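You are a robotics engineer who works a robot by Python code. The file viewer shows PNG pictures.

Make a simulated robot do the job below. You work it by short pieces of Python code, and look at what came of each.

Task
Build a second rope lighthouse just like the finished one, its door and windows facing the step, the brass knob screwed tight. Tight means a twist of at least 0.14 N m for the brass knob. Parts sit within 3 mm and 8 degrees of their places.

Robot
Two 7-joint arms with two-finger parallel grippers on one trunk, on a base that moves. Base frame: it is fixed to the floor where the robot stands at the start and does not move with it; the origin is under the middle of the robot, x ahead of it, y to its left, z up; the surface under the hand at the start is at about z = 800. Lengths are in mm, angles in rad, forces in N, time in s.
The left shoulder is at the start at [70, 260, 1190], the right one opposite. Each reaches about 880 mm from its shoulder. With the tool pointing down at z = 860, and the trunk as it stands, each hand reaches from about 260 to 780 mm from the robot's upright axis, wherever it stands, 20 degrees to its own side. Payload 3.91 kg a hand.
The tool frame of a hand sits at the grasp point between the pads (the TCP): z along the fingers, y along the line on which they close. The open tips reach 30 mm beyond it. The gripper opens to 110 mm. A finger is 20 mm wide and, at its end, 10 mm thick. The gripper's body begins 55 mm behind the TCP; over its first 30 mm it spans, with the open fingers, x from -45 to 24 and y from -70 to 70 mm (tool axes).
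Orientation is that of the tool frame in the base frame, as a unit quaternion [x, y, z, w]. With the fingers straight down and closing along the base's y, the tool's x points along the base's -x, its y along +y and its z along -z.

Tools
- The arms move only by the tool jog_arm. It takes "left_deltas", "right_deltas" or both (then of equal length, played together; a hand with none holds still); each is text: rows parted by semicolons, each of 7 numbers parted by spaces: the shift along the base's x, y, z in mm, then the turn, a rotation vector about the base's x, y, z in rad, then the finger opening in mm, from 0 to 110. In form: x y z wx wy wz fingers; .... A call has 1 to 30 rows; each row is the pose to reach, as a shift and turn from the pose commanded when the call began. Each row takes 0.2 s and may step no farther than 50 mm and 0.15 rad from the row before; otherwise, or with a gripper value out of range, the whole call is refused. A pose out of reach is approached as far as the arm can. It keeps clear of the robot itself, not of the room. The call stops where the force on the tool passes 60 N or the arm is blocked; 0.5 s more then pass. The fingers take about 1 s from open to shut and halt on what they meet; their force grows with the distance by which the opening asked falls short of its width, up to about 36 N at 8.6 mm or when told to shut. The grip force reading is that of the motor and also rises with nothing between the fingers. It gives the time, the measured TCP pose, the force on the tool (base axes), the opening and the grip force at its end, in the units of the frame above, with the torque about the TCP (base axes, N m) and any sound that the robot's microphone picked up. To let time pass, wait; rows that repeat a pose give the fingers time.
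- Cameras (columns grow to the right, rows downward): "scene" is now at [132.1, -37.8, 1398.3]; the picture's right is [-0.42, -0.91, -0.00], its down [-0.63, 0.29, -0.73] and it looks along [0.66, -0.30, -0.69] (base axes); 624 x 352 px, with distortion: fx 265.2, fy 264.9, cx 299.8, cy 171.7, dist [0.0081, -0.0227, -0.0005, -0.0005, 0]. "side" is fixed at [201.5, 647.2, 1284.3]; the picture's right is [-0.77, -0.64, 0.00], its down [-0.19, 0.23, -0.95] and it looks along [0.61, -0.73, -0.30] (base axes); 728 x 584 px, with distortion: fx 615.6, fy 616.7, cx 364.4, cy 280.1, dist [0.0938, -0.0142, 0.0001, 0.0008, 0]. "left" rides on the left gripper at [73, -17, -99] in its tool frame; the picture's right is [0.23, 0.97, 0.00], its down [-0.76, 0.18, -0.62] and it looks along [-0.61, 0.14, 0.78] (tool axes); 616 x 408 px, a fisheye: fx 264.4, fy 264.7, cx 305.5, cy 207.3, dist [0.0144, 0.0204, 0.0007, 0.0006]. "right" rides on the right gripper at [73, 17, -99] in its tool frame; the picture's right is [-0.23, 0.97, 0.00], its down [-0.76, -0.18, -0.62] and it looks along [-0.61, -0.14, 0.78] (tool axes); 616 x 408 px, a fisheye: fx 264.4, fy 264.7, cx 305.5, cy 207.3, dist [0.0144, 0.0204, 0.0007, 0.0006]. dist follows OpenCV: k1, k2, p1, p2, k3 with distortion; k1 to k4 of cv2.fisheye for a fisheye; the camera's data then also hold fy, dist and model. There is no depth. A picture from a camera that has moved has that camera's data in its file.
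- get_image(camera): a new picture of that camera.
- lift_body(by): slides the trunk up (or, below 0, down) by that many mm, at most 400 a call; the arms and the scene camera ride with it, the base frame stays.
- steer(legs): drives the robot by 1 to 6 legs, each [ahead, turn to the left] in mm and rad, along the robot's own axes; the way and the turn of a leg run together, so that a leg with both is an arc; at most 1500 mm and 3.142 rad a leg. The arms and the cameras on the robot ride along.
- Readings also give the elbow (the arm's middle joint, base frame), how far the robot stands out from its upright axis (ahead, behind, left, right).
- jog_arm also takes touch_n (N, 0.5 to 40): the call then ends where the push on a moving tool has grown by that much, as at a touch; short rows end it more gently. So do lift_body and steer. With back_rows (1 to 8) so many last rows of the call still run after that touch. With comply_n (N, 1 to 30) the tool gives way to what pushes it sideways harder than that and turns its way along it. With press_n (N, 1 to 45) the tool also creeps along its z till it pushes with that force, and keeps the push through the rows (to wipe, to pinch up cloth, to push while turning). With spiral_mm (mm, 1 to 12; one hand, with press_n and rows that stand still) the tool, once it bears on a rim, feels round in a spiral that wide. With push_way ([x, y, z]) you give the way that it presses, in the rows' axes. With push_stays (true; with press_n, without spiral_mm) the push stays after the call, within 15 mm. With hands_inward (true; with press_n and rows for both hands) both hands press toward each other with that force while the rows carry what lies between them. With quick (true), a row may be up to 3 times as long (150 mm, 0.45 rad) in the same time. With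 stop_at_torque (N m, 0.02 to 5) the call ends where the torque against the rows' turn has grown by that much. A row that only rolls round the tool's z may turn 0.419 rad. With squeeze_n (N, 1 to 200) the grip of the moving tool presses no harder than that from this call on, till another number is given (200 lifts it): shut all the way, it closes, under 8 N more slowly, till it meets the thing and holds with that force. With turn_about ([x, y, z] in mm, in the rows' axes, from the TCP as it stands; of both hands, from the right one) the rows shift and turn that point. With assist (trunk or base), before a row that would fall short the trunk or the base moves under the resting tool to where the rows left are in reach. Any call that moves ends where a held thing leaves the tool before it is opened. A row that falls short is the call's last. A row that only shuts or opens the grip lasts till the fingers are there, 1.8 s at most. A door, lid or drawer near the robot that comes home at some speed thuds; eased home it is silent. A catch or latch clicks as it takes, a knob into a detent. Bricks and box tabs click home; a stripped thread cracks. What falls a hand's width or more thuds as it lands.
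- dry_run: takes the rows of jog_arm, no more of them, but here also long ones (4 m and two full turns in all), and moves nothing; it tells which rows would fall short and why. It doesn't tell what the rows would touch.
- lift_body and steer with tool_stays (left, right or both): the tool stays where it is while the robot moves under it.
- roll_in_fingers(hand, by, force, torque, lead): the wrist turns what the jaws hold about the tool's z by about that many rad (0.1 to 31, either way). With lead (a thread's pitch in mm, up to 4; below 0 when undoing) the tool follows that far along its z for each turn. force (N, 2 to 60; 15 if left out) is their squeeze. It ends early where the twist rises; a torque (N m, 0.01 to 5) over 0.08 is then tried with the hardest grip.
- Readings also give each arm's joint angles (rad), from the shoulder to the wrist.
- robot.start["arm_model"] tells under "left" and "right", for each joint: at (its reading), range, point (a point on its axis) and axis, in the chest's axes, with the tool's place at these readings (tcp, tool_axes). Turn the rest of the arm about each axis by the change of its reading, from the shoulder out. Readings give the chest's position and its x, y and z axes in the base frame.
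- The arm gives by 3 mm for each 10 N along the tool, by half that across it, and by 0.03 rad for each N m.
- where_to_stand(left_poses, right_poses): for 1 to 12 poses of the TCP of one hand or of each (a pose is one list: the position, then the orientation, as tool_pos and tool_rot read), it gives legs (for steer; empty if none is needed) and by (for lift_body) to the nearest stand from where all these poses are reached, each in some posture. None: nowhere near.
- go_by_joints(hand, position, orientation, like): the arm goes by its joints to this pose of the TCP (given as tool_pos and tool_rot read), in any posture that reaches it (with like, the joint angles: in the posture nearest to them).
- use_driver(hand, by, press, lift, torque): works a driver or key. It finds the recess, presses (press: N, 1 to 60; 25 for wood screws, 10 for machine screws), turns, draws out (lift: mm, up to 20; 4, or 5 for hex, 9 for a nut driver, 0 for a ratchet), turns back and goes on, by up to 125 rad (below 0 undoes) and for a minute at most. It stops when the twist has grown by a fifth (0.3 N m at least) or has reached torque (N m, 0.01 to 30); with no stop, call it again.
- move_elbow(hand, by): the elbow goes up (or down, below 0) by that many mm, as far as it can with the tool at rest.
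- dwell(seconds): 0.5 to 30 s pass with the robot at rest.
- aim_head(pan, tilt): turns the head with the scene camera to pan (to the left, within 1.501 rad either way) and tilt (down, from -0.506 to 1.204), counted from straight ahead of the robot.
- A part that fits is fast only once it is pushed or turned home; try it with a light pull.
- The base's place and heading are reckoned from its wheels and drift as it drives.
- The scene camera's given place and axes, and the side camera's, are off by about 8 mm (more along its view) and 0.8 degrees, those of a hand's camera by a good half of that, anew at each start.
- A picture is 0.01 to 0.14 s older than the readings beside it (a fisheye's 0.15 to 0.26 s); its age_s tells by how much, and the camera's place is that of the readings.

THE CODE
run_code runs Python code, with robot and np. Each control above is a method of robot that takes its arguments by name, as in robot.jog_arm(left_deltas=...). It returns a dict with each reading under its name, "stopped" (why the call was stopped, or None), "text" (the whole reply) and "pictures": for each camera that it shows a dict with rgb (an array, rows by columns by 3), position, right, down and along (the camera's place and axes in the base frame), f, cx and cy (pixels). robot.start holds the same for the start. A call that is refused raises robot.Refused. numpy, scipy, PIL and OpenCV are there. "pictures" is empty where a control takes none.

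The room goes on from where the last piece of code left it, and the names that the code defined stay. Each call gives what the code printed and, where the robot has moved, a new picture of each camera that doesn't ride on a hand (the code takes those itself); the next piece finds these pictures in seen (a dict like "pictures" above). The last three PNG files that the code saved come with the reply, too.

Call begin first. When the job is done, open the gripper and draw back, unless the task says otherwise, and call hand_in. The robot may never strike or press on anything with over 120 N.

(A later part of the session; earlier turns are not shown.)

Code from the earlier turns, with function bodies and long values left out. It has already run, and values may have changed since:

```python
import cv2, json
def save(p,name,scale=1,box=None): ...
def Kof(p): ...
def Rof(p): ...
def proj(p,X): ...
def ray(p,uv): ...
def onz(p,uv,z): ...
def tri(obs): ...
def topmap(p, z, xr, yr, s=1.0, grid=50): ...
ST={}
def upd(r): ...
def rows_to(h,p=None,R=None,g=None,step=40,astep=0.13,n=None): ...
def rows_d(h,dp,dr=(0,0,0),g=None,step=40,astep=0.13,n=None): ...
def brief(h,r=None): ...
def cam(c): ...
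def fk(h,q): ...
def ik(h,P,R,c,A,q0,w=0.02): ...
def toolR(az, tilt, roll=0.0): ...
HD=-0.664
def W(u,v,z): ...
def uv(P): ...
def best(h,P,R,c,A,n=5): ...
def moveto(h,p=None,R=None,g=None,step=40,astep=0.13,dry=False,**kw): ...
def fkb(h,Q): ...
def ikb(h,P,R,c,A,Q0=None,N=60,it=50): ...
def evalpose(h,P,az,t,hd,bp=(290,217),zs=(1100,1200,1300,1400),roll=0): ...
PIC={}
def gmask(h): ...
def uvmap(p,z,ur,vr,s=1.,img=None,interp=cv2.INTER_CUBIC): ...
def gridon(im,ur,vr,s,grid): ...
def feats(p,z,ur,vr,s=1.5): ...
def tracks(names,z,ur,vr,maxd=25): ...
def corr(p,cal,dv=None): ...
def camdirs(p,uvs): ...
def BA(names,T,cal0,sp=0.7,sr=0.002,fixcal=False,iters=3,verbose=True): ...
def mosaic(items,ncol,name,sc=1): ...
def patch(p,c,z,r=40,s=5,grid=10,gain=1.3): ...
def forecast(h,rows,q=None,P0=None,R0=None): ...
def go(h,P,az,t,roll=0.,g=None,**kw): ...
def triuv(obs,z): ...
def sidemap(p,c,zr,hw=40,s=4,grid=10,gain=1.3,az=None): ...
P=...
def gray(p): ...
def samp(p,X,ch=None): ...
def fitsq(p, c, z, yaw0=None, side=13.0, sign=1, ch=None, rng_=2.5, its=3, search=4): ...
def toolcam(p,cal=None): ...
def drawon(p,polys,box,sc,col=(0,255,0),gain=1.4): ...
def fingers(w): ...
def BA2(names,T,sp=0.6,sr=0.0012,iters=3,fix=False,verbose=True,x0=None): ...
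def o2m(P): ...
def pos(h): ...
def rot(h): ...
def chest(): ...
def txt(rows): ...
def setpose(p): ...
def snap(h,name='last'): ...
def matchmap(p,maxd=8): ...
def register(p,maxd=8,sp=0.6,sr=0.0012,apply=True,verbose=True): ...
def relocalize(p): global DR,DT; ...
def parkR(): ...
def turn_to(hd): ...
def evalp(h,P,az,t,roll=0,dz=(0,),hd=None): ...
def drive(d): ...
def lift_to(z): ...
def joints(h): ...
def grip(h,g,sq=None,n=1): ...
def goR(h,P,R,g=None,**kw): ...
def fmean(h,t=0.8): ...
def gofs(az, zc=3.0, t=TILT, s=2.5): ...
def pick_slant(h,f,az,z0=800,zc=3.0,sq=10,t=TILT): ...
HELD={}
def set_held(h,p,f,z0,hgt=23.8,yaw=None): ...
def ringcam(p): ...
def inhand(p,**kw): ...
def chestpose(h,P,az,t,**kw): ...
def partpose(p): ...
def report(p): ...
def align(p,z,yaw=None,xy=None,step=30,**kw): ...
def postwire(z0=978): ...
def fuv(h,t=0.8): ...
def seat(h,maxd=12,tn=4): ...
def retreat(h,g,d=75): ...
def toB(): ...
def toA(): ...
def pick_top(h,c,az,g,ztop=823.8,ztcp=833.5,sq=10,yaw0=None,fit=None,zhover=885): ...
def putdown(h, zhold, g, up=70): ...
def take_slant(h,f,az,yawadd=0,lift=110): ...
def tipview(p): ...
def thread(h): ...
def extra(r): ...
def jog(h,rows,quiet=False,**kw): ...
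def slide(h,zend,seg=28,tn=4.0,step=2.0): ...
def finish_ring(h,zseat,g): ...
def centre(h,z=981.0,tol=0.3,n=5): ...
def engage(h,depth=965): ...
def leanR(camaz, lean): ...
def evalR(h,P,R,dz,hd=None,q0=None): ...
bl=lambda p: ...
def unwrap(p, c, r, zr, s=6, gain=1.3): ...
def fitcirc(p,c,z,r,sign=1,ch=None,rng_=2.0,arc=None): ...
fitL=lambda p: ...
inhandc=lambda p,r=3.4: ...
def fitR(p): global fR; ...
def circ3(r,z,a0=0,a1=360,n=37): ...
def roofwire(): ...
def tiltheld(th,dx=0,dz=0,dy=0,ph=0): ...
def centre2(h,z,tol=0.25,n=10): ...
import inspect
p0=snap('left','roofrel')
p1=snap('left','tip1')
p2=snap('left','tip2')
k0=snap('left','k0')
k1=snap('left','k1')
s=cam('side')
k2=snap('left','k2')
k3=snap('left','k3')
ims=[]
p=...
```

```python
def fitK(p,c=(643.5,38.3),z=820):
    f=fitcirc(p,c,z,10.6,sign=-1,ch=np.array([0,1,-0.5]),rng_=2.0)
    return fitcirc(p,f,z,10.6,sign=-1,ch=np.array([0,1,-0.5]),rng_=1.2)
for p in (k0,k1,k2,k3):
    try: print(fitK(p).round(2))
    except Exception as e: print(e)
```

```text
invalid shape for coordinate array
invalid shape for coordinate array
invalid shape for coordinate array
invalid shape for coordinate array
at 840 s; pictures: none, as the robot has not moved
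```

```python
def kch(p): return p['rgb'].astype(float)@np.array([0,1,-0.5])
def fitK(p,c=(643.5,38.3),z=820):
    ch=kch(p)
    f=fitcirc(p,c,z,10.6,sign=-1,ch=ch,rng_=2.0)
    return fitcirc(p,f,z,10.6,sign=-1,ch=ch,rng_=1.2)
for p in (k0,k1,k2,k3): print(fitK(p).round(2))
go('left',(643.5,38.3,866),-2.618,0.0,step=10,g=40)
k4=snap('left','k4'); f=fitK(k4); print(f.round(2),uv(k4['tp']).round(2))
d=W(f[0],f[1],835)-k4['tp']; dr=(toolR(HD-2.618,0)*k4['tR'].inv()).as_rotvec(); print(uv(d),dr)
assert np.linalg.norm(d[:2])<4
r=jog('left',rows_d('left',d,dr,step=4),touch_n=4,quiet=True)
k5=snap('left','k5'); f=fitK(k5,f); print(f.round(2),uv(k5['tp']).round(2), k5['tR'].inv().apply(W(f[0],f[1],820)-k5['tp']).round(2))
mosaic([patch(k5,f,820,r=16,s=16,grid=5),drawon(k5,[W(f[0],f[1],0)+circ3(f[3]/2,820),W(f[0],f[1],0)+circ3(7.25,800)],(240,110,370,230),5)],2,'a.png')
```

```text
[642.89  38.6    0.    21.32   0.16]
[643.89  38.43   0.    21.26   0.16]
[644.79  37.22   0.    20.86   0.26]
[643.57  38.98   0.    20.37   0.25]
left uv [642.7  37.2 866. ] elb [ 688.  233. 1254.] fc [ 672.  200. 1302.] q [ 1.48 -0.21 -2.12  1.47 -1.04 -0.04 -2.27] F [0.2, -0.7, 0.4] w 39.8
[643.14  39.86   0.    21.17   0.19] [642.33  38.32 864.98]
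[  0.806   1.536 -29.982] [0.002 0.    0.003]
[644.63  37.41   0.    20.87   0.25] [644.69  37.67 834.79] [ 0.21 -0.17 14.79]
at 848 s; pictures: scene, side, a.png
```

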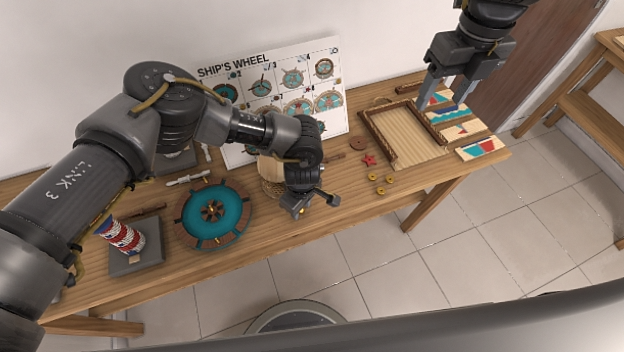

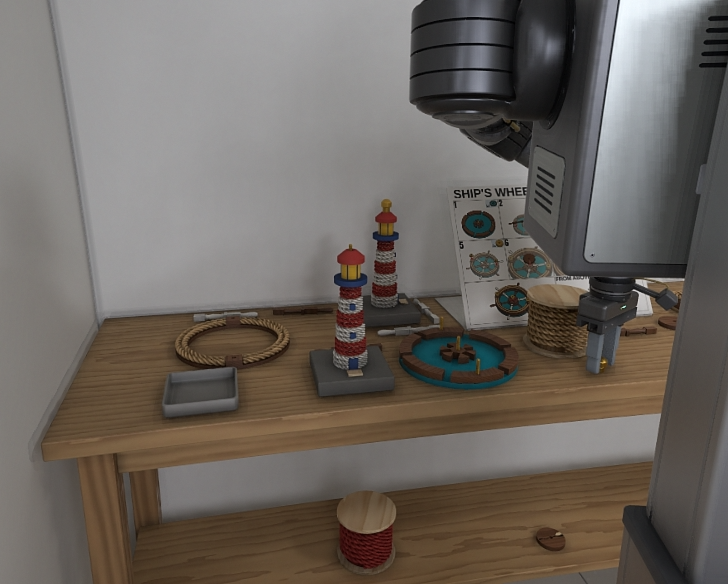

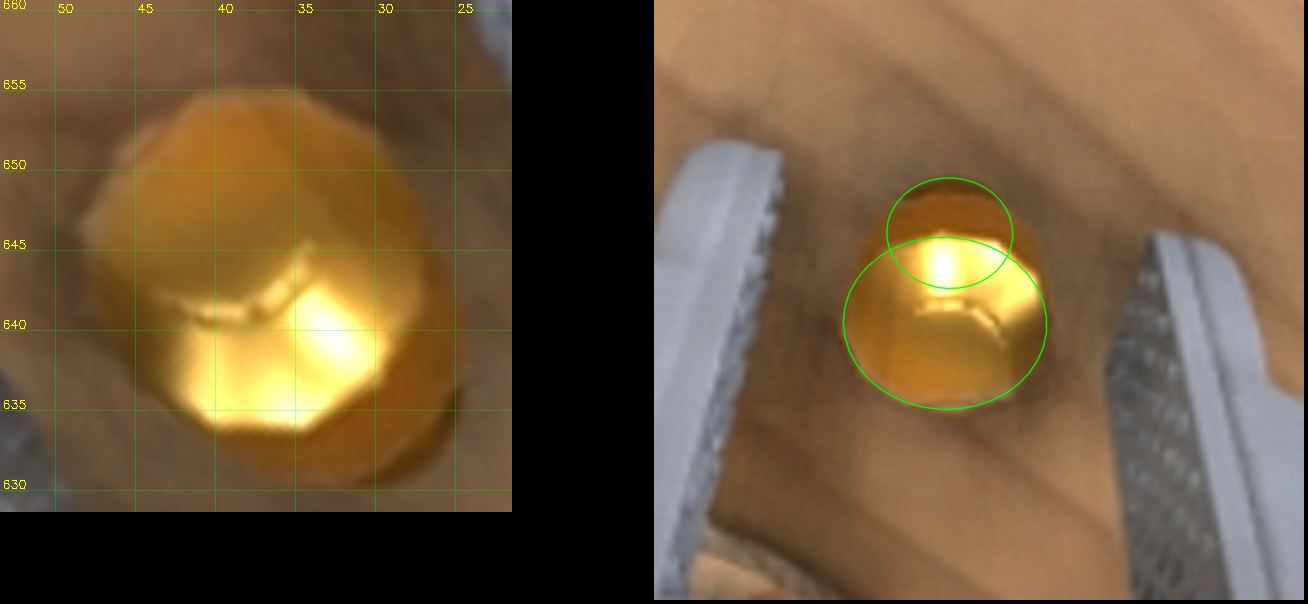

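```python
grip('left',0,12)
k6=snap('left','k6'); f6=fitK(k6,f); print(f6.round(2),uv(k6['tp']).round(2), k6['tR'].inv().apply(W(f6[0],f6[1],820)-k6['tp']).round(2))
grip('left',0,24)
k7=snap('left','k7'); f7=fitK(k7,f6); print(f7.round(2),uv(k7['tp']).round(2), k7['tR'].inv().apply(W(f7[0],f7[1],820)-k7['tp']).round(2))
print('tilt',np.degrees(uv(k7['tR'].apply([0,0,1]))[:2]))
mosaic([drawon(q,[W(g[0],g[1],0)+circ3(g[3]/2,820),W(g[0],g[1],0)+circ3(7.25,800)],(240,110,370,230),5) for q,g in((k6,f6),(k7,f7))],2,'a.png')
```

```text
grip left w 21.1 gf 10.4 F [0.6, 0.2, 0.1]
[644.72  40.12   0.    21.06   0.39] [643.96  38.86 836.61] [-1.24  0.67 16.61]
grip left w 20.8 gf 20.6 F [-1.3, -0.6, 0.3]
[642.7   38.83   0.    20.8    0.46] [642.57  38.55 834.93] [-0.23  0.18 14.93]
tilt [0.087 0.077]
at 852 s; pictures: scene, side, a.png
```

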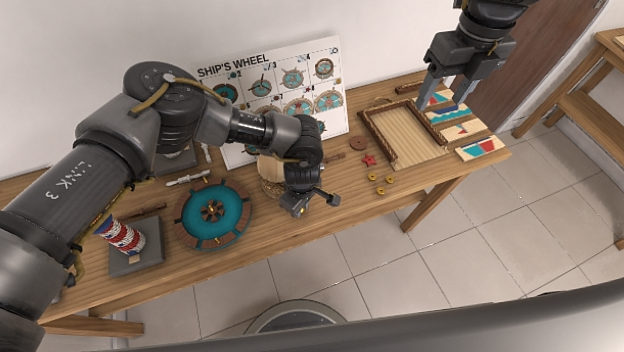

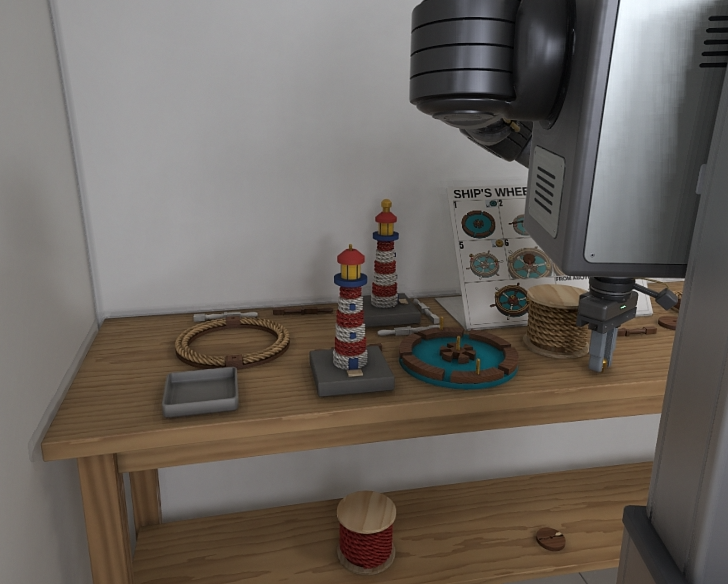

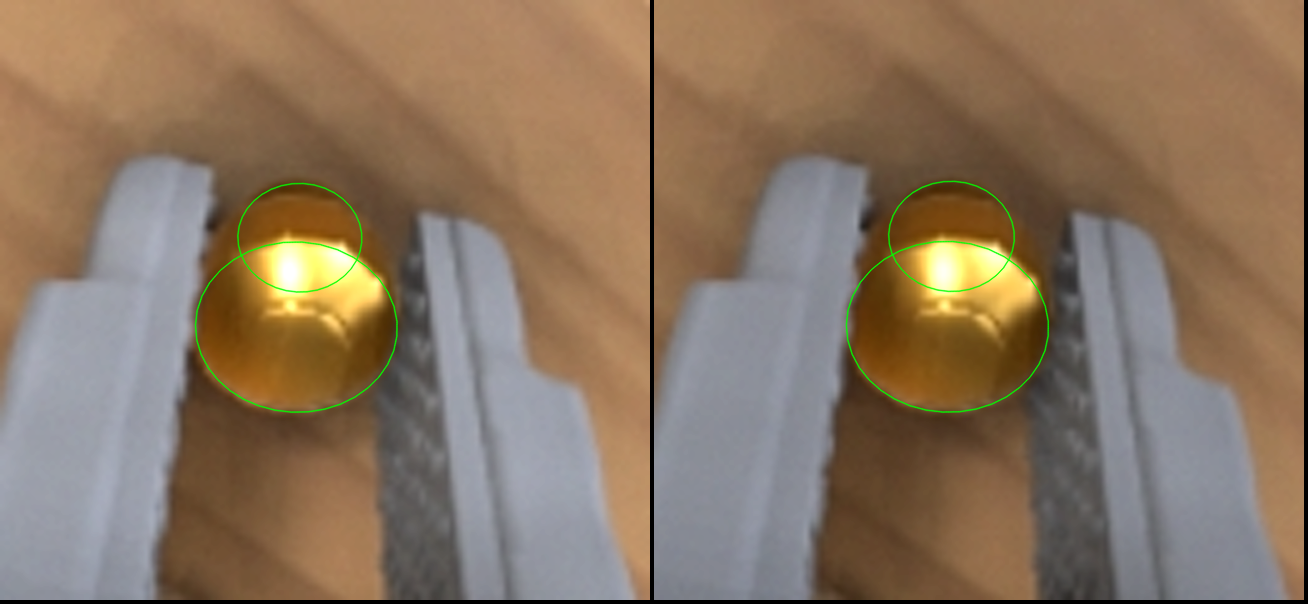

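```python
set_held('left',k7,f7,800,hgt=20,yaw=70.2)
HELD['left']['t']=np.array([-0.45,0.3,35.3])
jog('left',rows_d('left',(0,0,20),step=5),quiet=True)
jog('left',rows_d('left',(0,0,110),step=25),quiet=True)
p=snap('left','k8'); print(ST['left_width']); 
lift_to(1380)
go('left',(700,250,1115),-2.0,0.0)
go('left',(720,330,1118),0.2,0.0)
go('left',(700,440,1115),2.44,0.0)
p=snap('left'); register(p); report(p)
mosaic([cv2.resize(PIC['k8']['rgb'][110:230,240:370],None,fx=5,fy=5,interpolation=cv2.INTER_CUBIC),cv2.resize(p['rgb'][110:230,240:370],None,fx=5,fy=5,interpolation=cv2.INTER_CUBIC)],2,'a.png')
s=cam('side'); save(s,'c.png',6,(310,170,420,300))
```

```text
held [-0.189  0.169 34.933]
20.7
trunk [295.5, -0.2, 1380.5] None L [ 645.   38. 1046.] R [ 618. -221. 1256.]
left uv [ 699.1  249.8 1114.8] elb [ 732.  474. 1452.] fc [ 735.  475. 1441.] q [ 1.8   0.45 -1.92  2.13 -1.25  0.04 -1.68] F [0.2, -0.3, -0.9] w 20.7
left uv [ 721.3  332.3 1117.9] elb [ 710.  554. 1456.] fc [ 712.  557. 1442.] q [ 1.84  0.67 -1.98  2.16 -1.25  0.05  0.32] F [-0.3, 0.6, -0.2] w 20.7
left uv [ 698.4  437.7 1115.4] elb [ 647.  655. 1446.] fc [ 651.  662. 1439.] q [ 1.93  0.98 -2.09  2.29 -1.28  0.02  2.36] F [-0.1, 0.2, -0.6] w 20.7
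reg n 59 inl 38 med 0.62 d uvz [-0.01 -0.03  0.45] mrad [ 0.4 -0.5 -1.8]
part uvz [ 696.94  437.94 1079.15] err [  4.83 -31.74] rot(u,v,z) deg [ 0.04  0.44 -0.46]
at 867 s; pictures: scene, side, a.png, c.png
```

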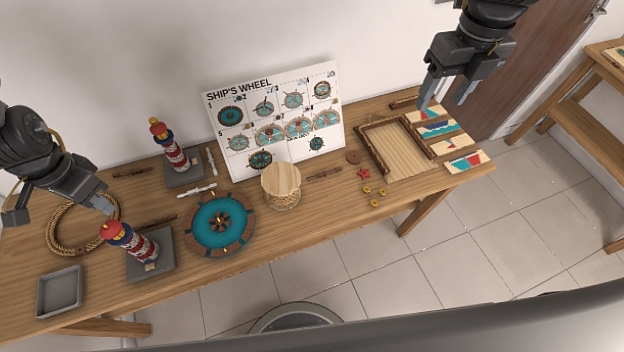

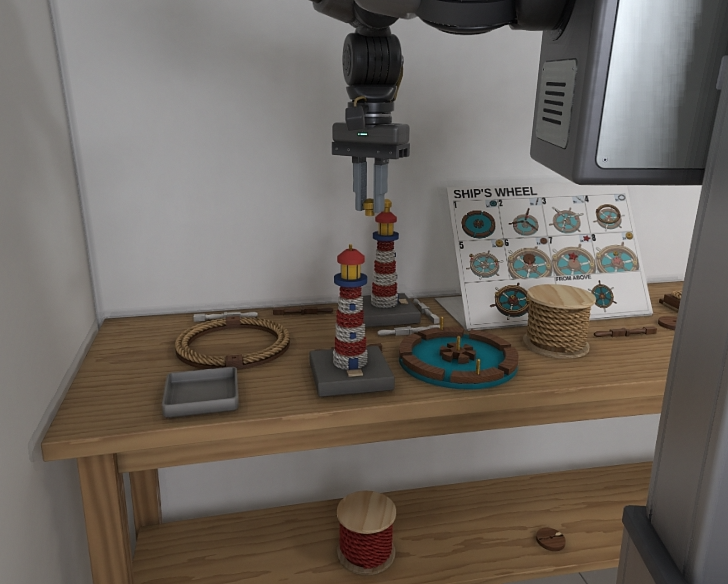

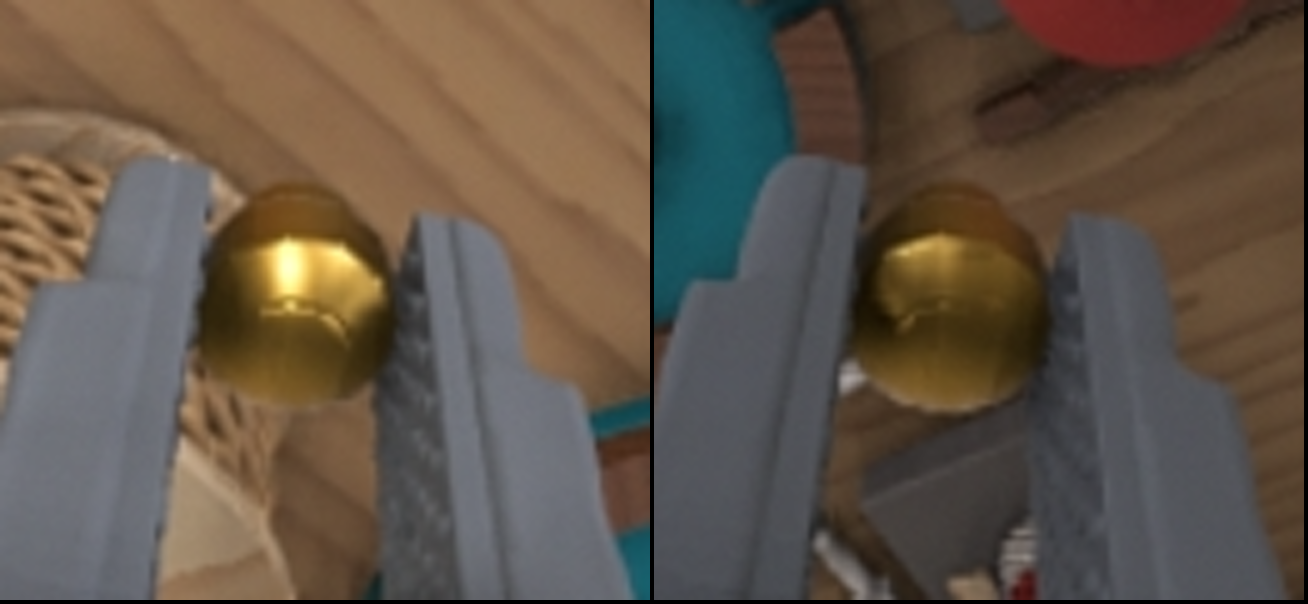

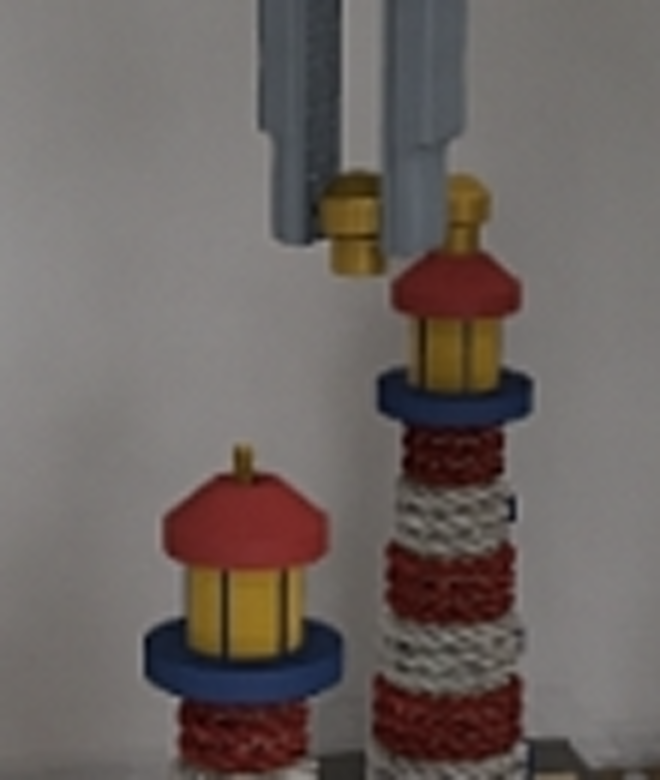

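```python
POST=np.array([692.5,469.5]); PYAW=0.
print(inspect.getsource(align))
p=align(p,1062)
p=align(p,1049)
p=centre2('left',1049,tol=0.3,n=4)
P,R=partpose(p)
polys=[W(*POST,0)+circ3(3,1033),W(*POST,0)+circ3(3,1025),P+circ3(7.25,0),P+circ3(10.6,20)]
mosaic([drawon(p,polys,(260,110,350,210),8,gain=1.5),patch(p,POST,1033,r=10,s=30,grid=2,gain=1.6)],2,'a.png')
s=cam('side'); save(s,'c.png',12,(320,200,380,270))
```

```text
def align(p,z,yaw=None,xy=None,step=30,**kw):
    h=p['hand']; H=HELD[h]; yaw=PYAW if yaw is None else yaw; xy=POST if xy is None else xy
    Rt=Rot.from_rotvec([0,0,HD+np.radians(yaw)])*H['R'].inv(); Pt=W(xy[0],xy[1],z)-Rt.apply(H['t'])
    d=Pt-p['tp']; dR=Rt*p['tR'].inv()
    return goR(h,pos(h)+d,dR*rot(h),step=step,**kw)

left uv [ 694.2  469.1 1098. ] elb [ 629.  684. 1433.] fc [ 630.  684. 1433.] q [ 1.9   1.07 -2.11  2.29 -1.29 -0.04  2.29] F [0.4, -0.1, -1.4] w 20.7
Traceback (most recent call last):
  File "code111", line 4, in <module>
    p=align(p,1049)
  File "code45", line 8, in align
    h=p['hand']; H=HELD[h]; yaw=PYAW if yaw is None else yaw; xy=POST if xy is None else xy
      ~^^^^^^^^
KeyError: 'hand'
at 868 s; pictures: scene, side
```

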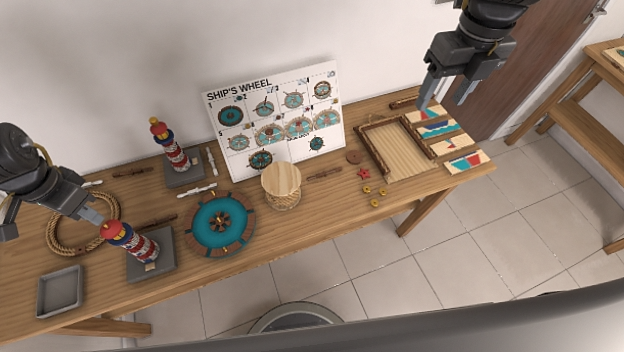

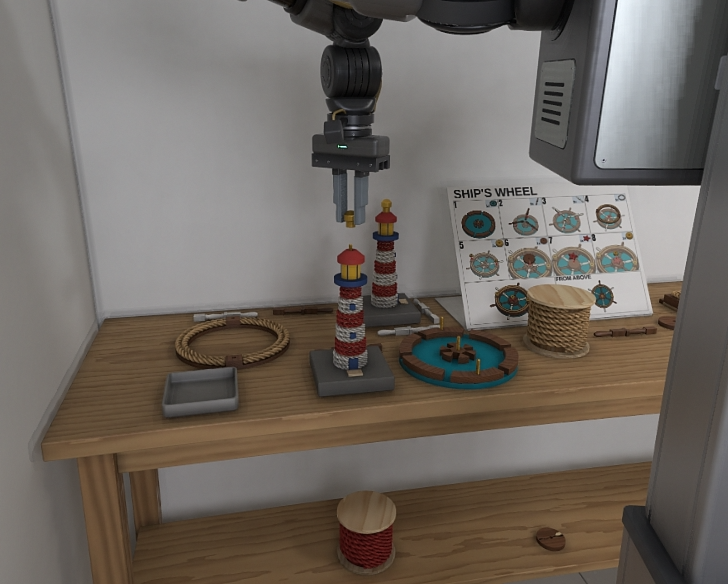

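```python
p=snap('left'); register(p,verbose=False); report(p)
align(p,1052,step=5)
p=snap('left'); register(p,verbose=False); report(p)
p=centre2('left',1052,tol=0.3,n=4)
P,R=partpose(p)
polys=[W(*POST,0)+circ3(3,1033),W(*POST,0)+circ3(3,1025),P+circ3(7.25,0),P+circ3(10.6,20)]
mosaic([drawon(p,polys,(260,110,350,210),8,gain=1.5),patch(p,POST,1033,r=10,s=30,grid=2,gain=1.6)],2,'a.png')
s=cam('side'); save(s,'c.png',12,(320,200,380,270))
```

```text
part uvz [ 692.32  469.07 1062.81] err [-0.18 -0.43] rot(u,v,z) deg [ 0.32 -0.06  0.32]
left uv [ 694.3  469.9 1087.8] elb [ 630.  683. 1427.] fc [ 631.  684. 1426.] q [ 1.9   1.07 -2.15  2.27 -1.25 -0.06  2.26] F [-0.3, 0.0, -1.4] w 20.7
part uvz [ 693.03  469.65 1051.91] err [0.53 0.15] rot(u,v,z) deg [-0.19  0.11 -0.23]
part uvz [ 692.87  469.73 1051.98] err [0.37 0.23] rot(u,v,z) deg [-0.19  0.12 -0.21]
part uvz [ 692.03  469.97 1051.17] err [-0.47  0.47] rot(u,v,z) deg [-0.16  0.08 -0.18]
part uvz [ 692.27  470.1  1052.73] err [-0.23  0.6 ] rot(u,v,z) deg [-0.19  0.05 -0.17]
part uvz [ 692.96  469.23 1051.66] err [ 0.46 -0.27] rot(u,v,z) deg [-0.17  0.05 -0.18]
at 876 s; pictures: scene, side, a.png, c.png
```

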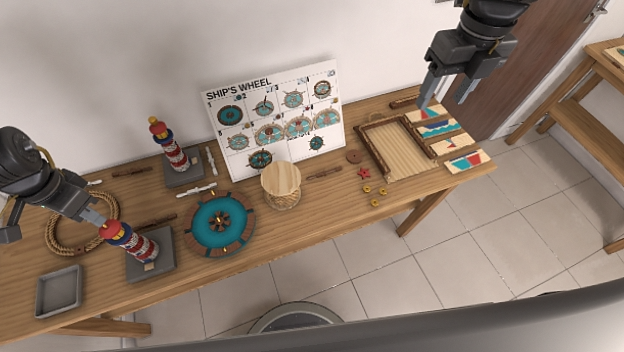

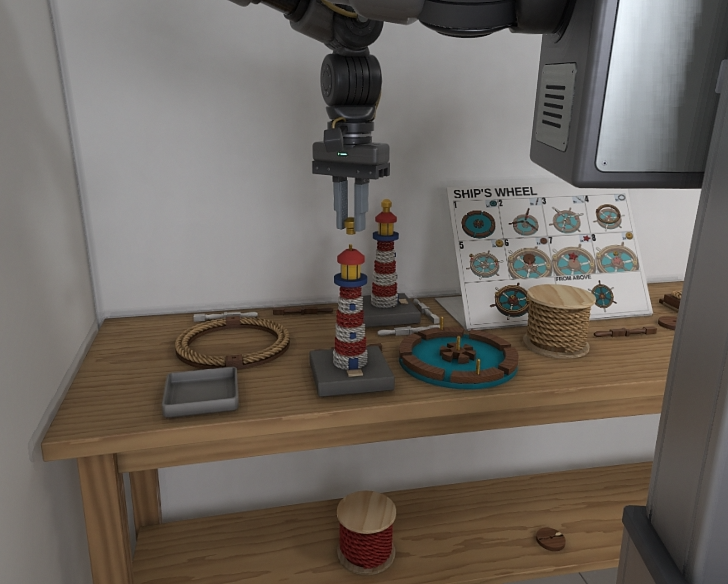

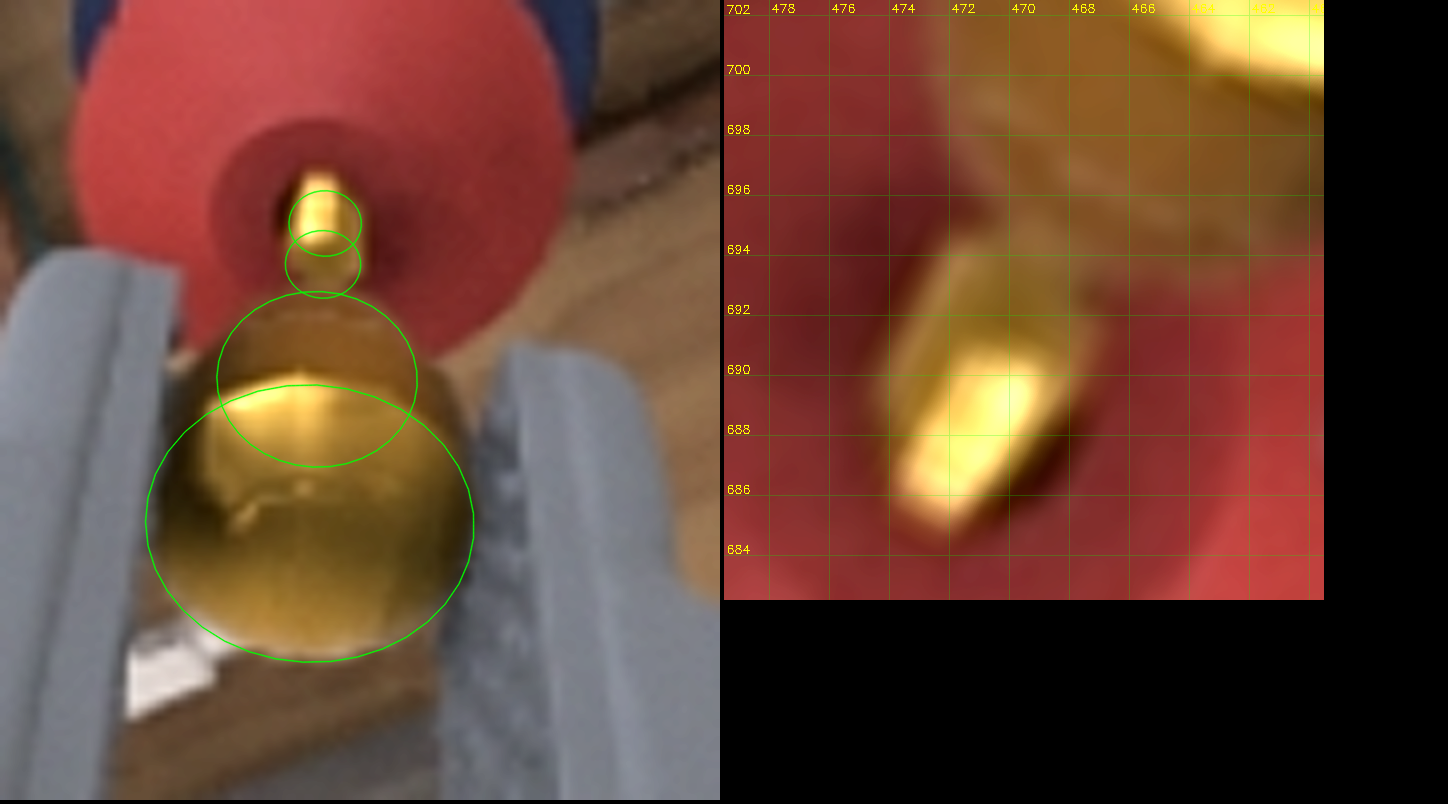

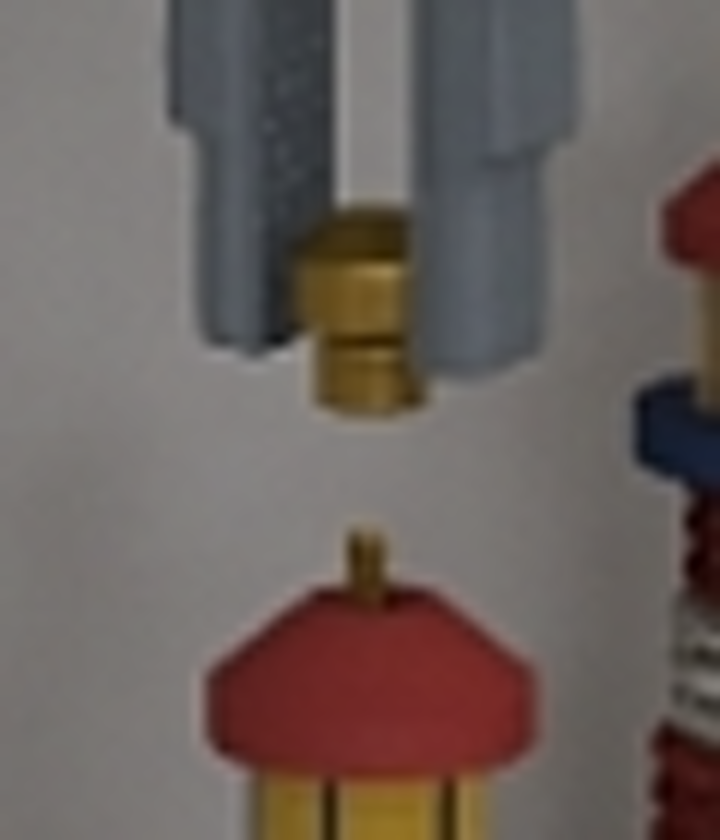

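```python
POST=np.array([692.3,469.8])
def sidek(n=4):
    im=np.mean([cam('side')['rgb'].astype(float) for _ in range(n)],0)
    return im
align(p,1040,step=3)
p=snap('left'); register(p,verbose=False); report(p)
p=centre2('left',1037,tol=0.35,n=5)
F0=fuv('left',2.0); print('F0',F0, ST['left_torque'] if 'left_torque' in ST else [k for k in ST])
S1=sidek()
save(np.clip(S1*1.5,0,255).astype(np.uint8),'c.png',16,(330,215,375,265))
```

```text
left uv [ 694.1  471.  1075.9] elb [ 630.  686. 1422.] fc [ 635.  681. 1423.] q [ 1.87  1.07 -2.15  2.26 -1.23 -0.09  2.24] F [-0.5, 0.4, 0.0] w 20.7
part uvz [ 692.86  469.99 1040.04] err [0.56 0.19] rot(u,v,z) deg [-0.14  0.09 -0.16]
part uvz [ 691.83  470.26 1037.95] err [-0.47  0.46] rot(u,v,z) deg [-0.16 -0.   -0.18]
part uvz [ 691.88  469.29 1038.12] err [-0.42 -0.51] rot(u,v,z) deg [-0.16  0.09 -0.22]
part uvz [ 692.67  469.36 1037.09] err [ 0.37 -0.44] rot(u,v,z) deg [-0.16  0.12 -0.19]
part uvz [ 692.51  471.16 1036.39] err [0.21 1.36] rot(u,v,z) deg [-0.18  0.11 -0.22]
part uvz [ 692.78  469.87 1036.92] err [0.48 0.07] rot(u,v,z) deg [-0.18  0.11 -0.18]
F0 [-0.174 -0.264 -0.6  ] ['stopped', 'text', 'time', 'left_tool_pos', 'left_tool_rot', 'left_force', 'left_mean force', 'left_wrist_torque', 'left_width', 'left_grasp_force', 'left_joint angles', 'left_elbow', 'right_tool_pos', 'right_tool_rot', 'right_force', 'right_mean force', 'right_wrist_torque', 'right_width', 'right_grasp_force', 'right_joint angles', 'right_elbow', 'trunk travel left (down, up)', 'robot x, y, heading', 'stands out', 'chest position', 'chest axes', 'head pan, tilt', 'left hand out of reach, approached as far as the arm can', "left joints allow a turn about the tool's z of", "right joints allow a turn about the tool's z of", 'stopped in row 8 (left hand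)', 'stopped in row 3 (left hand)', 'stopped in row 12 (left hand)', 'stopped in row 10 (left hand)', 'stopped in row 9 (left hand)', 'stopped in row 17 (right hand)', 'stopped in row 10 (right hand)', 'stopped in row 21 (left hand)', 'stopped in row 11 (left hand)', 'stopped in row 7 (left hand)']
at 887 s; pictures: scene, side, c.png
```

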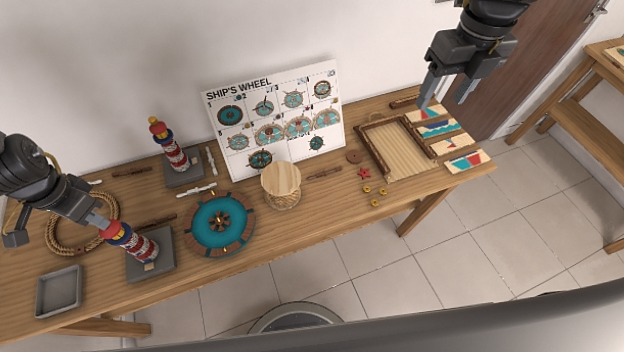

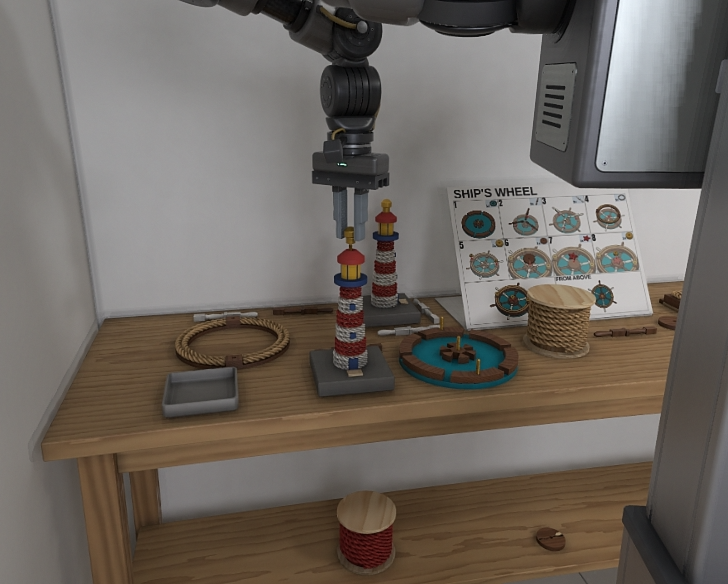

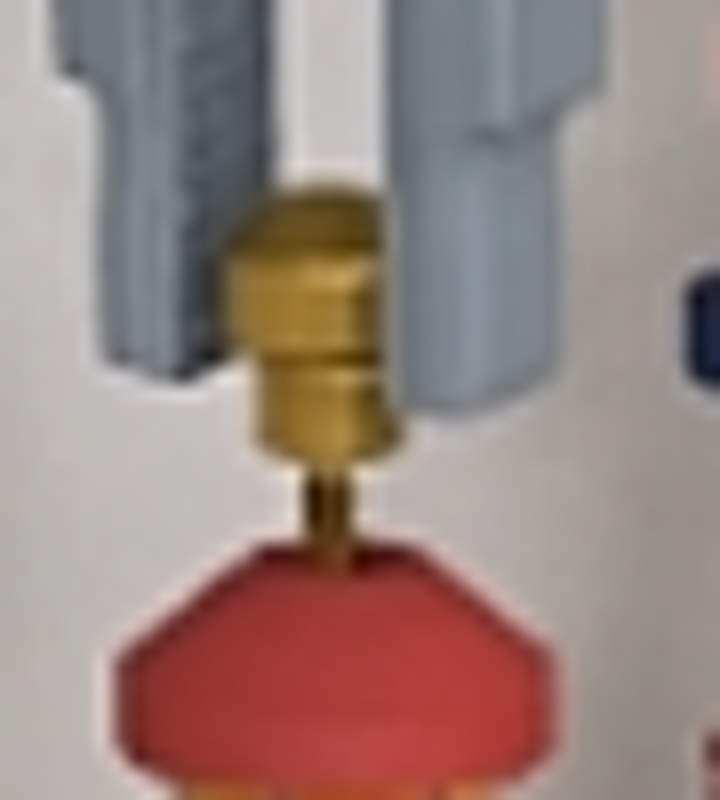

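```python
def tq(h='left'): return np.round(uv(np.array(ST[h+'_wrist_torque'])),3)
upd(robot.dwell(seconds=1.5)); T0=tq(); print('T0',T0); print(ST['text'])
r=jog('left',rows_d('left',(0,0,-7.5),n=30),touch_n=2.8,quiet=True)
F=fuv('left',1.0)-F0; p=snap('left'); register(p,verbose=False); report(p); print('dF',F.round(1),tq())
S2=sidek(2)
save(np.clip(S2*1.5,0,255).astype(np.uint8),'c.png',16,(330,215,375,265))
```

```text
T0 [ 0.042 -0.005  0.01 ]
time: 888.1
left_tool_pos: [834.3, -57.4, 1072.8]
left_tool_rot: [0.631, 0.776, -0.002, 0.0]
left_force: [0.2, -0.3, -0.8]
left_mean force: [0.07, -0.11, -0.38]
left_wrist_torque: [0.03, -0.03, 0.01]
left_width: 20.7
left_grasp_force: 20.1
left_joint angles: [1.855, 1.068, -2.15, 2.257, -1.225, -0.098, 2.241]
left_elbow: [918.6, 148.2, 1419.5]
right_tool_pos: [350.4, -554.0, 1256.2]
right_tool_rot: [0.921, -0.39, 0.0, 0.0]
right_force: [-0.2, 0.1, 0.1]
right_mean force: [0.06, -0.25, -0.1]
right_wrist_torque: [-0.03, -0.03, 0.0]
right_width: 64.4
right_grasp_force: 0.1
right_joint angles: [2.276, 0.7, -2.124, 2.037, -1.278, 0.433, -0.417]
right_elbow: [109.2, -545.3, 1565.6]
trunk travel left (down, up): [-892.0, 48.0]
robot x, y, heading: [297.4, -0.2, -0.901]
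stands out: [570.0, 284.0, 656.0, 562.0]
chest position: [295.7, 1.6, 1378.7]
chest axes: [[0.6196, -0.785, -0.0002], [0.785, 0.6196, -0.0001], [0.0002, -0.0001, 1.0]]
head pan, tilt: [-0.098, 0.998]
  STOP stopped in row 12 (left hand): the force on the tool changed by as much as  [ 694.5  469.9 1069.8] [0.2, 0.4, -0.3]
part uvz [ 692.87  469.23 1033.66] err [ 0.57 -0.57] rot(u,v,z) deg [-0.13  0.14 -0.17]
dF [-0.5  0.3 -0.3] [ 0.008  0.006 -0.01 ]
at 893 s; pictures: scene, side, c.png
```

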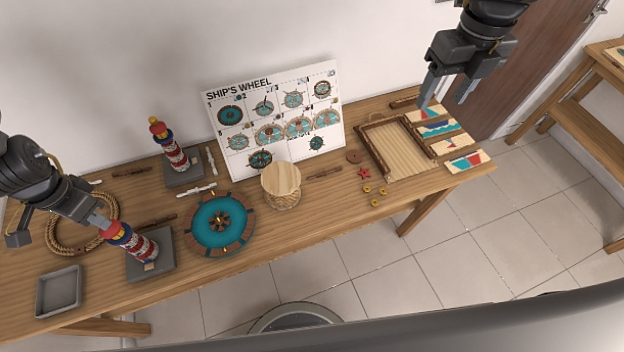

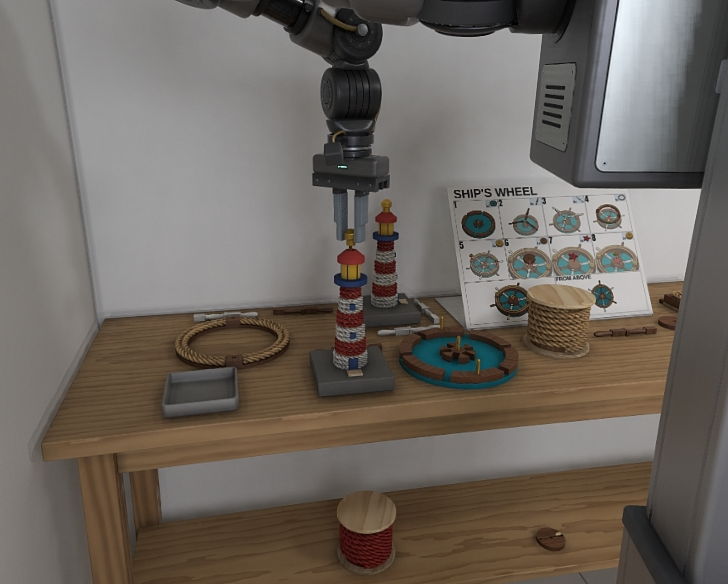

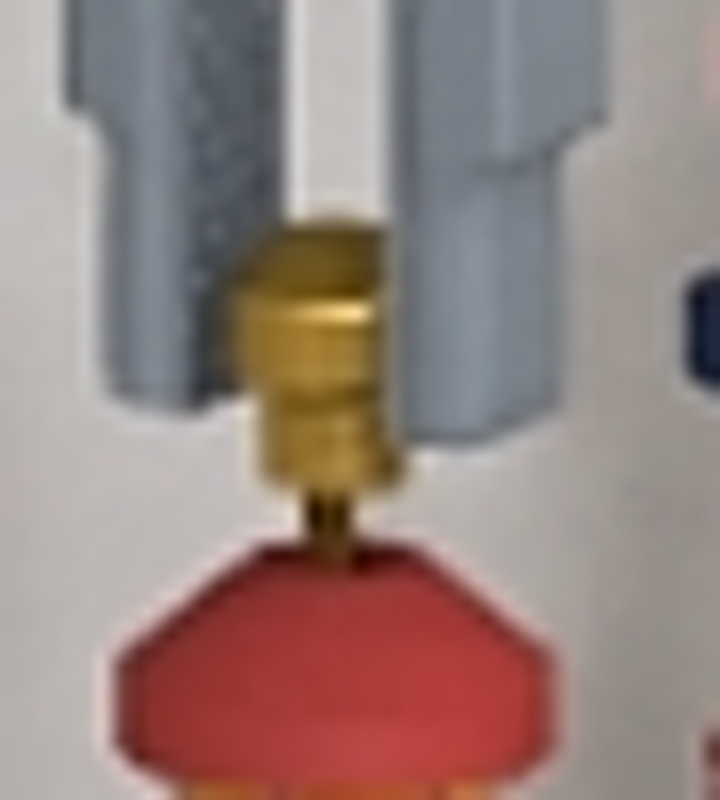

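```python
P,R=partpose(p)
def kview(p,sc=8):
    tc=ringcam(p)
    return drawon(tc if 'rgb' in tc else dict(tc,rgb=p['rgb']),[circ3(7.0,0),circ3(10.6,20)],(260,130,350,210),sc,gain=1.5)
mosaic([kview(k7),kview(PIC['k8']),kview(p)],3,'a.png',0.7)
save(p,'b.png',8,(255,120,355,210))
```

```text
at 893 s; pictures: a.png, b.png
```

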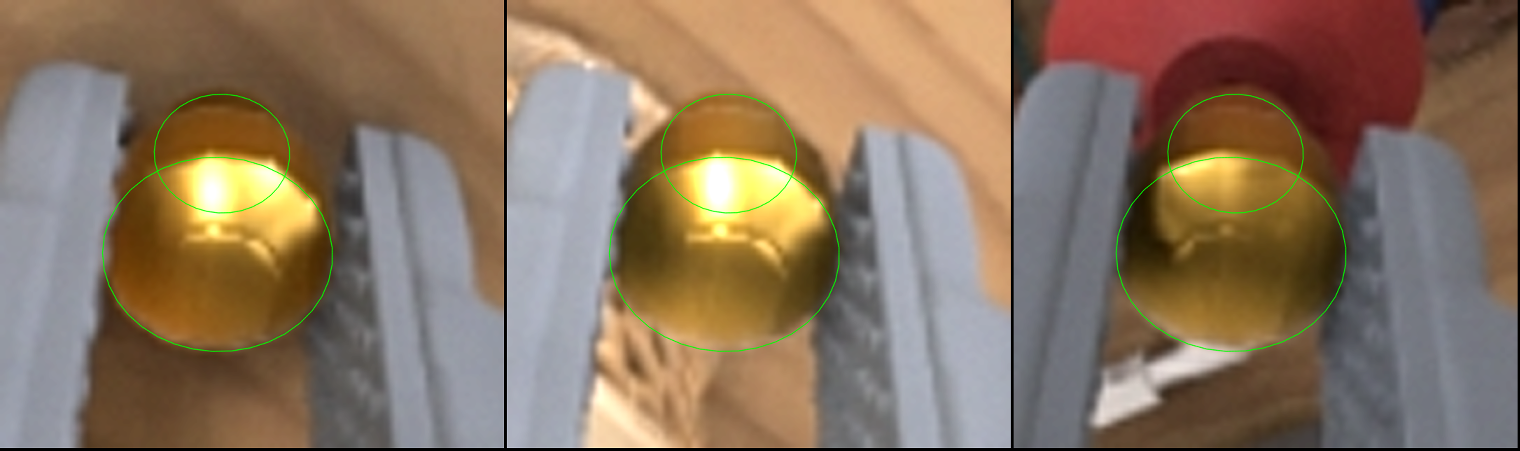

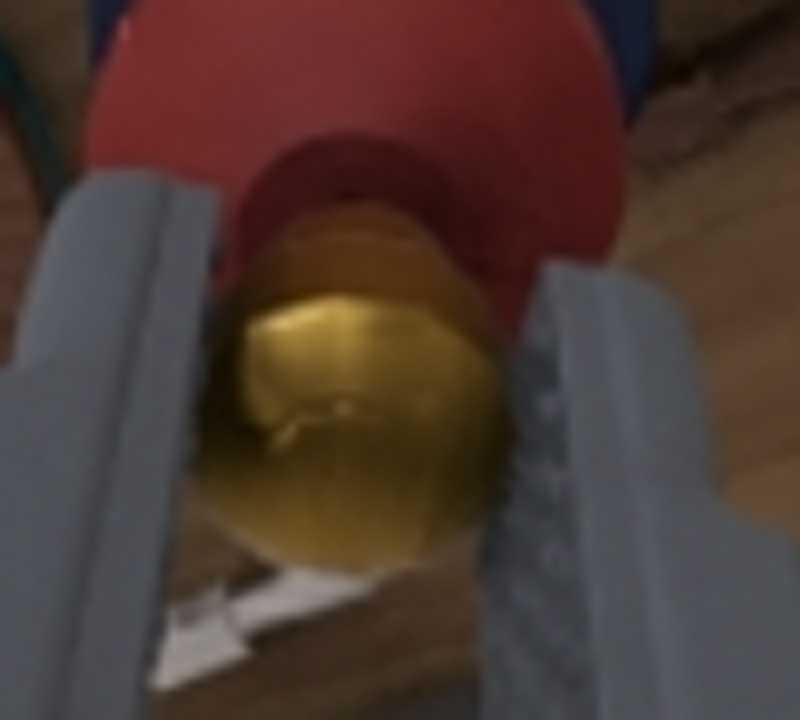

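```python
def kz(p): 
    im=cv2.resize(p['rgb'][135:200,275:325],None,fx=10,fy=10,interpolation=cv2.INTER_CUBIC).astype(float)
    im=np.clip(im*(150/im.mean())*0.8,0,255).astype(np.uint8)
    for y in range(0,650,50): cv2.line(im,(0,y),(500,y),(0,255,0),1)
    return im
mosaic([kz(k7),kz(PIC['k8']),kz(p)],3,'a.png')
for q in (k7,PIC['k8'],p): print(q['rgb'][142:162,298:302].mean(1).astype(int).T)
```

```text
[[ 73  70  71  67  59  54  61  79  81  82  85  87  88  87  88 119 173 212 222 224]
 [ 56  53  55  50  40  32  36  52  50  49  50  51  51  50  52  84 140 181 195 200]
 [ 41  38  38  32  18   7   8  21  16  12  11  11  11   8   5  25  66  95 105 114]]
[[126 121 121 121 114 106 108 121 116 116 117 119 117 117 116 145 207 246 252 253]
 [ 94  89  89  90  82  72  74  86  80  78  78  80  79  78  79 109 175 223 233 236]
 [ 66  62  63  60  47  33  33  46  37  32  30  31  30  27  22  40  91 129 137 144]]
[[ 52  51  47  62  73  74  76  87  84  84  84  84  83  81  83 118 151 160 149 141]
 [ 17  17  14  29  40  39  40  52  49  48  49  50  51  49  52  85 118 126 117 108]
 [ 17  16  10  19  23  17  17  28  22  19  19  19  19  16  11  34  57  61  52  46]]
at 893 s; pictures: a.png
```

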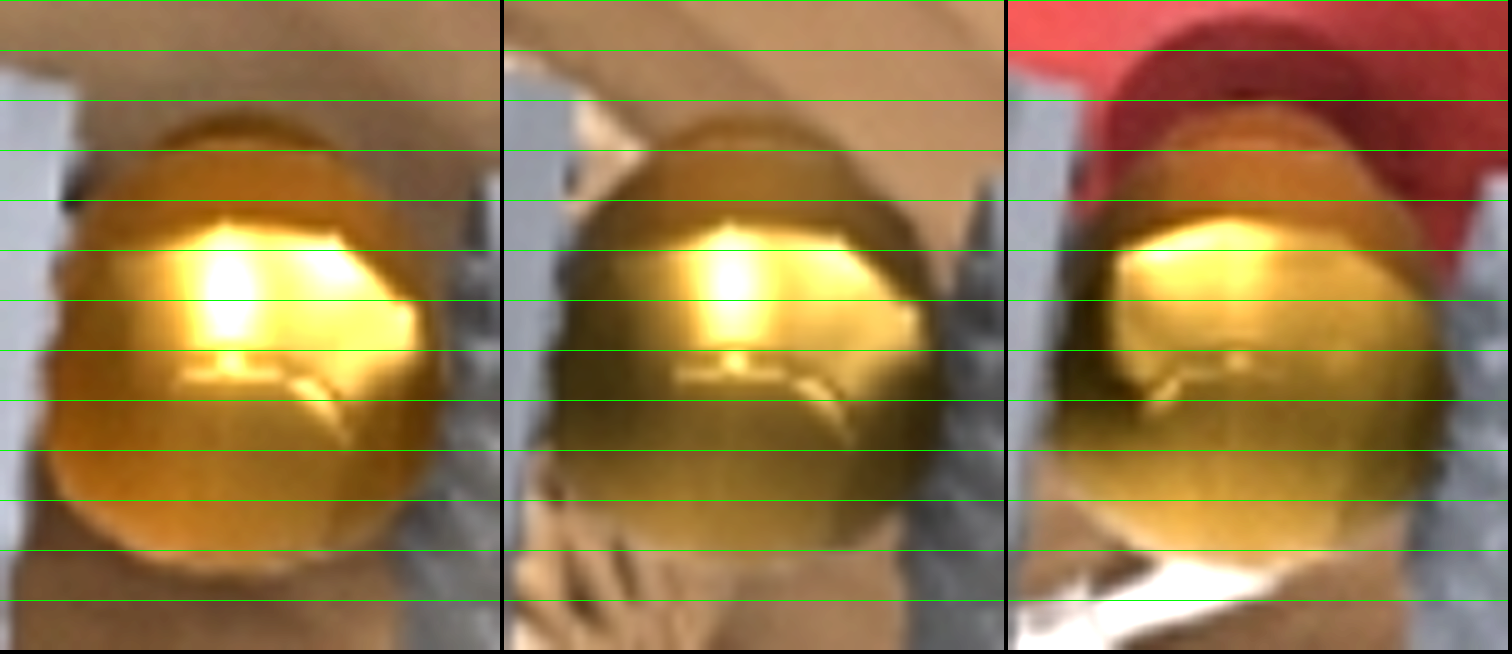

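```python
def st_(tag=''):
    global p
    F=fuv('left',0.8)-F0; p=snap('left'); register(p,verbose=False); P,R=partpose(p)
    print(tag,'knob',uv(P).round(2),'err',(uv(P)[:2]-POST).round(2),'dF',F.round(1),'T',tq(),'q7',ST['left_joint angles'][6],'w',ST['left_width']); return uv(P)
e=uv(partpose(p)[0])[:2]-POST
jog('left',rows_d('left',W(-0.8*e[0],-0.8*e[1],1.5),n=4),quiet=True)
x=st_('up')
for k in range(4):
    e=x[:2]-POST
    if np.hypot(*e)<0.35: break
    jog('left',rows_d('left',W(-0.6*e[0],-0.6*e[1],0.6*(1035-x[2])),n=3),quiet=True); x=st_('c')
r=jog('left',rows_d('left',(0,0,-6),n=24),touch_n=3.5,quiet=True)
x=st_('down')
```

```text
up knob [ 691.81  469.15 1035.59] err [-0.49 -0.65] dF [-0.8 -0.3  0.1] T [0.003 0.028 0.01 ] q7 2.243 w 20.7
c knob [ 692.25  470.36 1035.1 ] err [-0.05  0.56] dF [1.1 0.7 0.6] T [-0.032 -0.025 -0.01 ] q7 2.238 w 20.7
c knob [ 692.19  470.36 1035.16] err [-0.11  0.56] dF [0.4 0.7 0. ] T [0.008 0.006 0.01 ] q7 2.238 w 20.7
c knob [ 691.89  469.34 1034.75] err [-0.41 -0.46] dF [-0.2 -0.  -0.6] T [0.03  0.011 0.03 ] q7 2.241 w 20.7
c knob [ 691.92  469.28 1035.33] err [-0.38 -0.52] dF [ 0.3  0.5 -0.1] T [ 0.012 -0.016  0.   ] q7 2.241 w 20.7
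down knob [ 692.31  469.96 1029.54] err [0.01 0.16] dF [ 0.7  0.6 -0.1] T [-0.028  0.003  0.04 ] q7 2.232 w 20.7
at 910 s; pictures: scene, side
```

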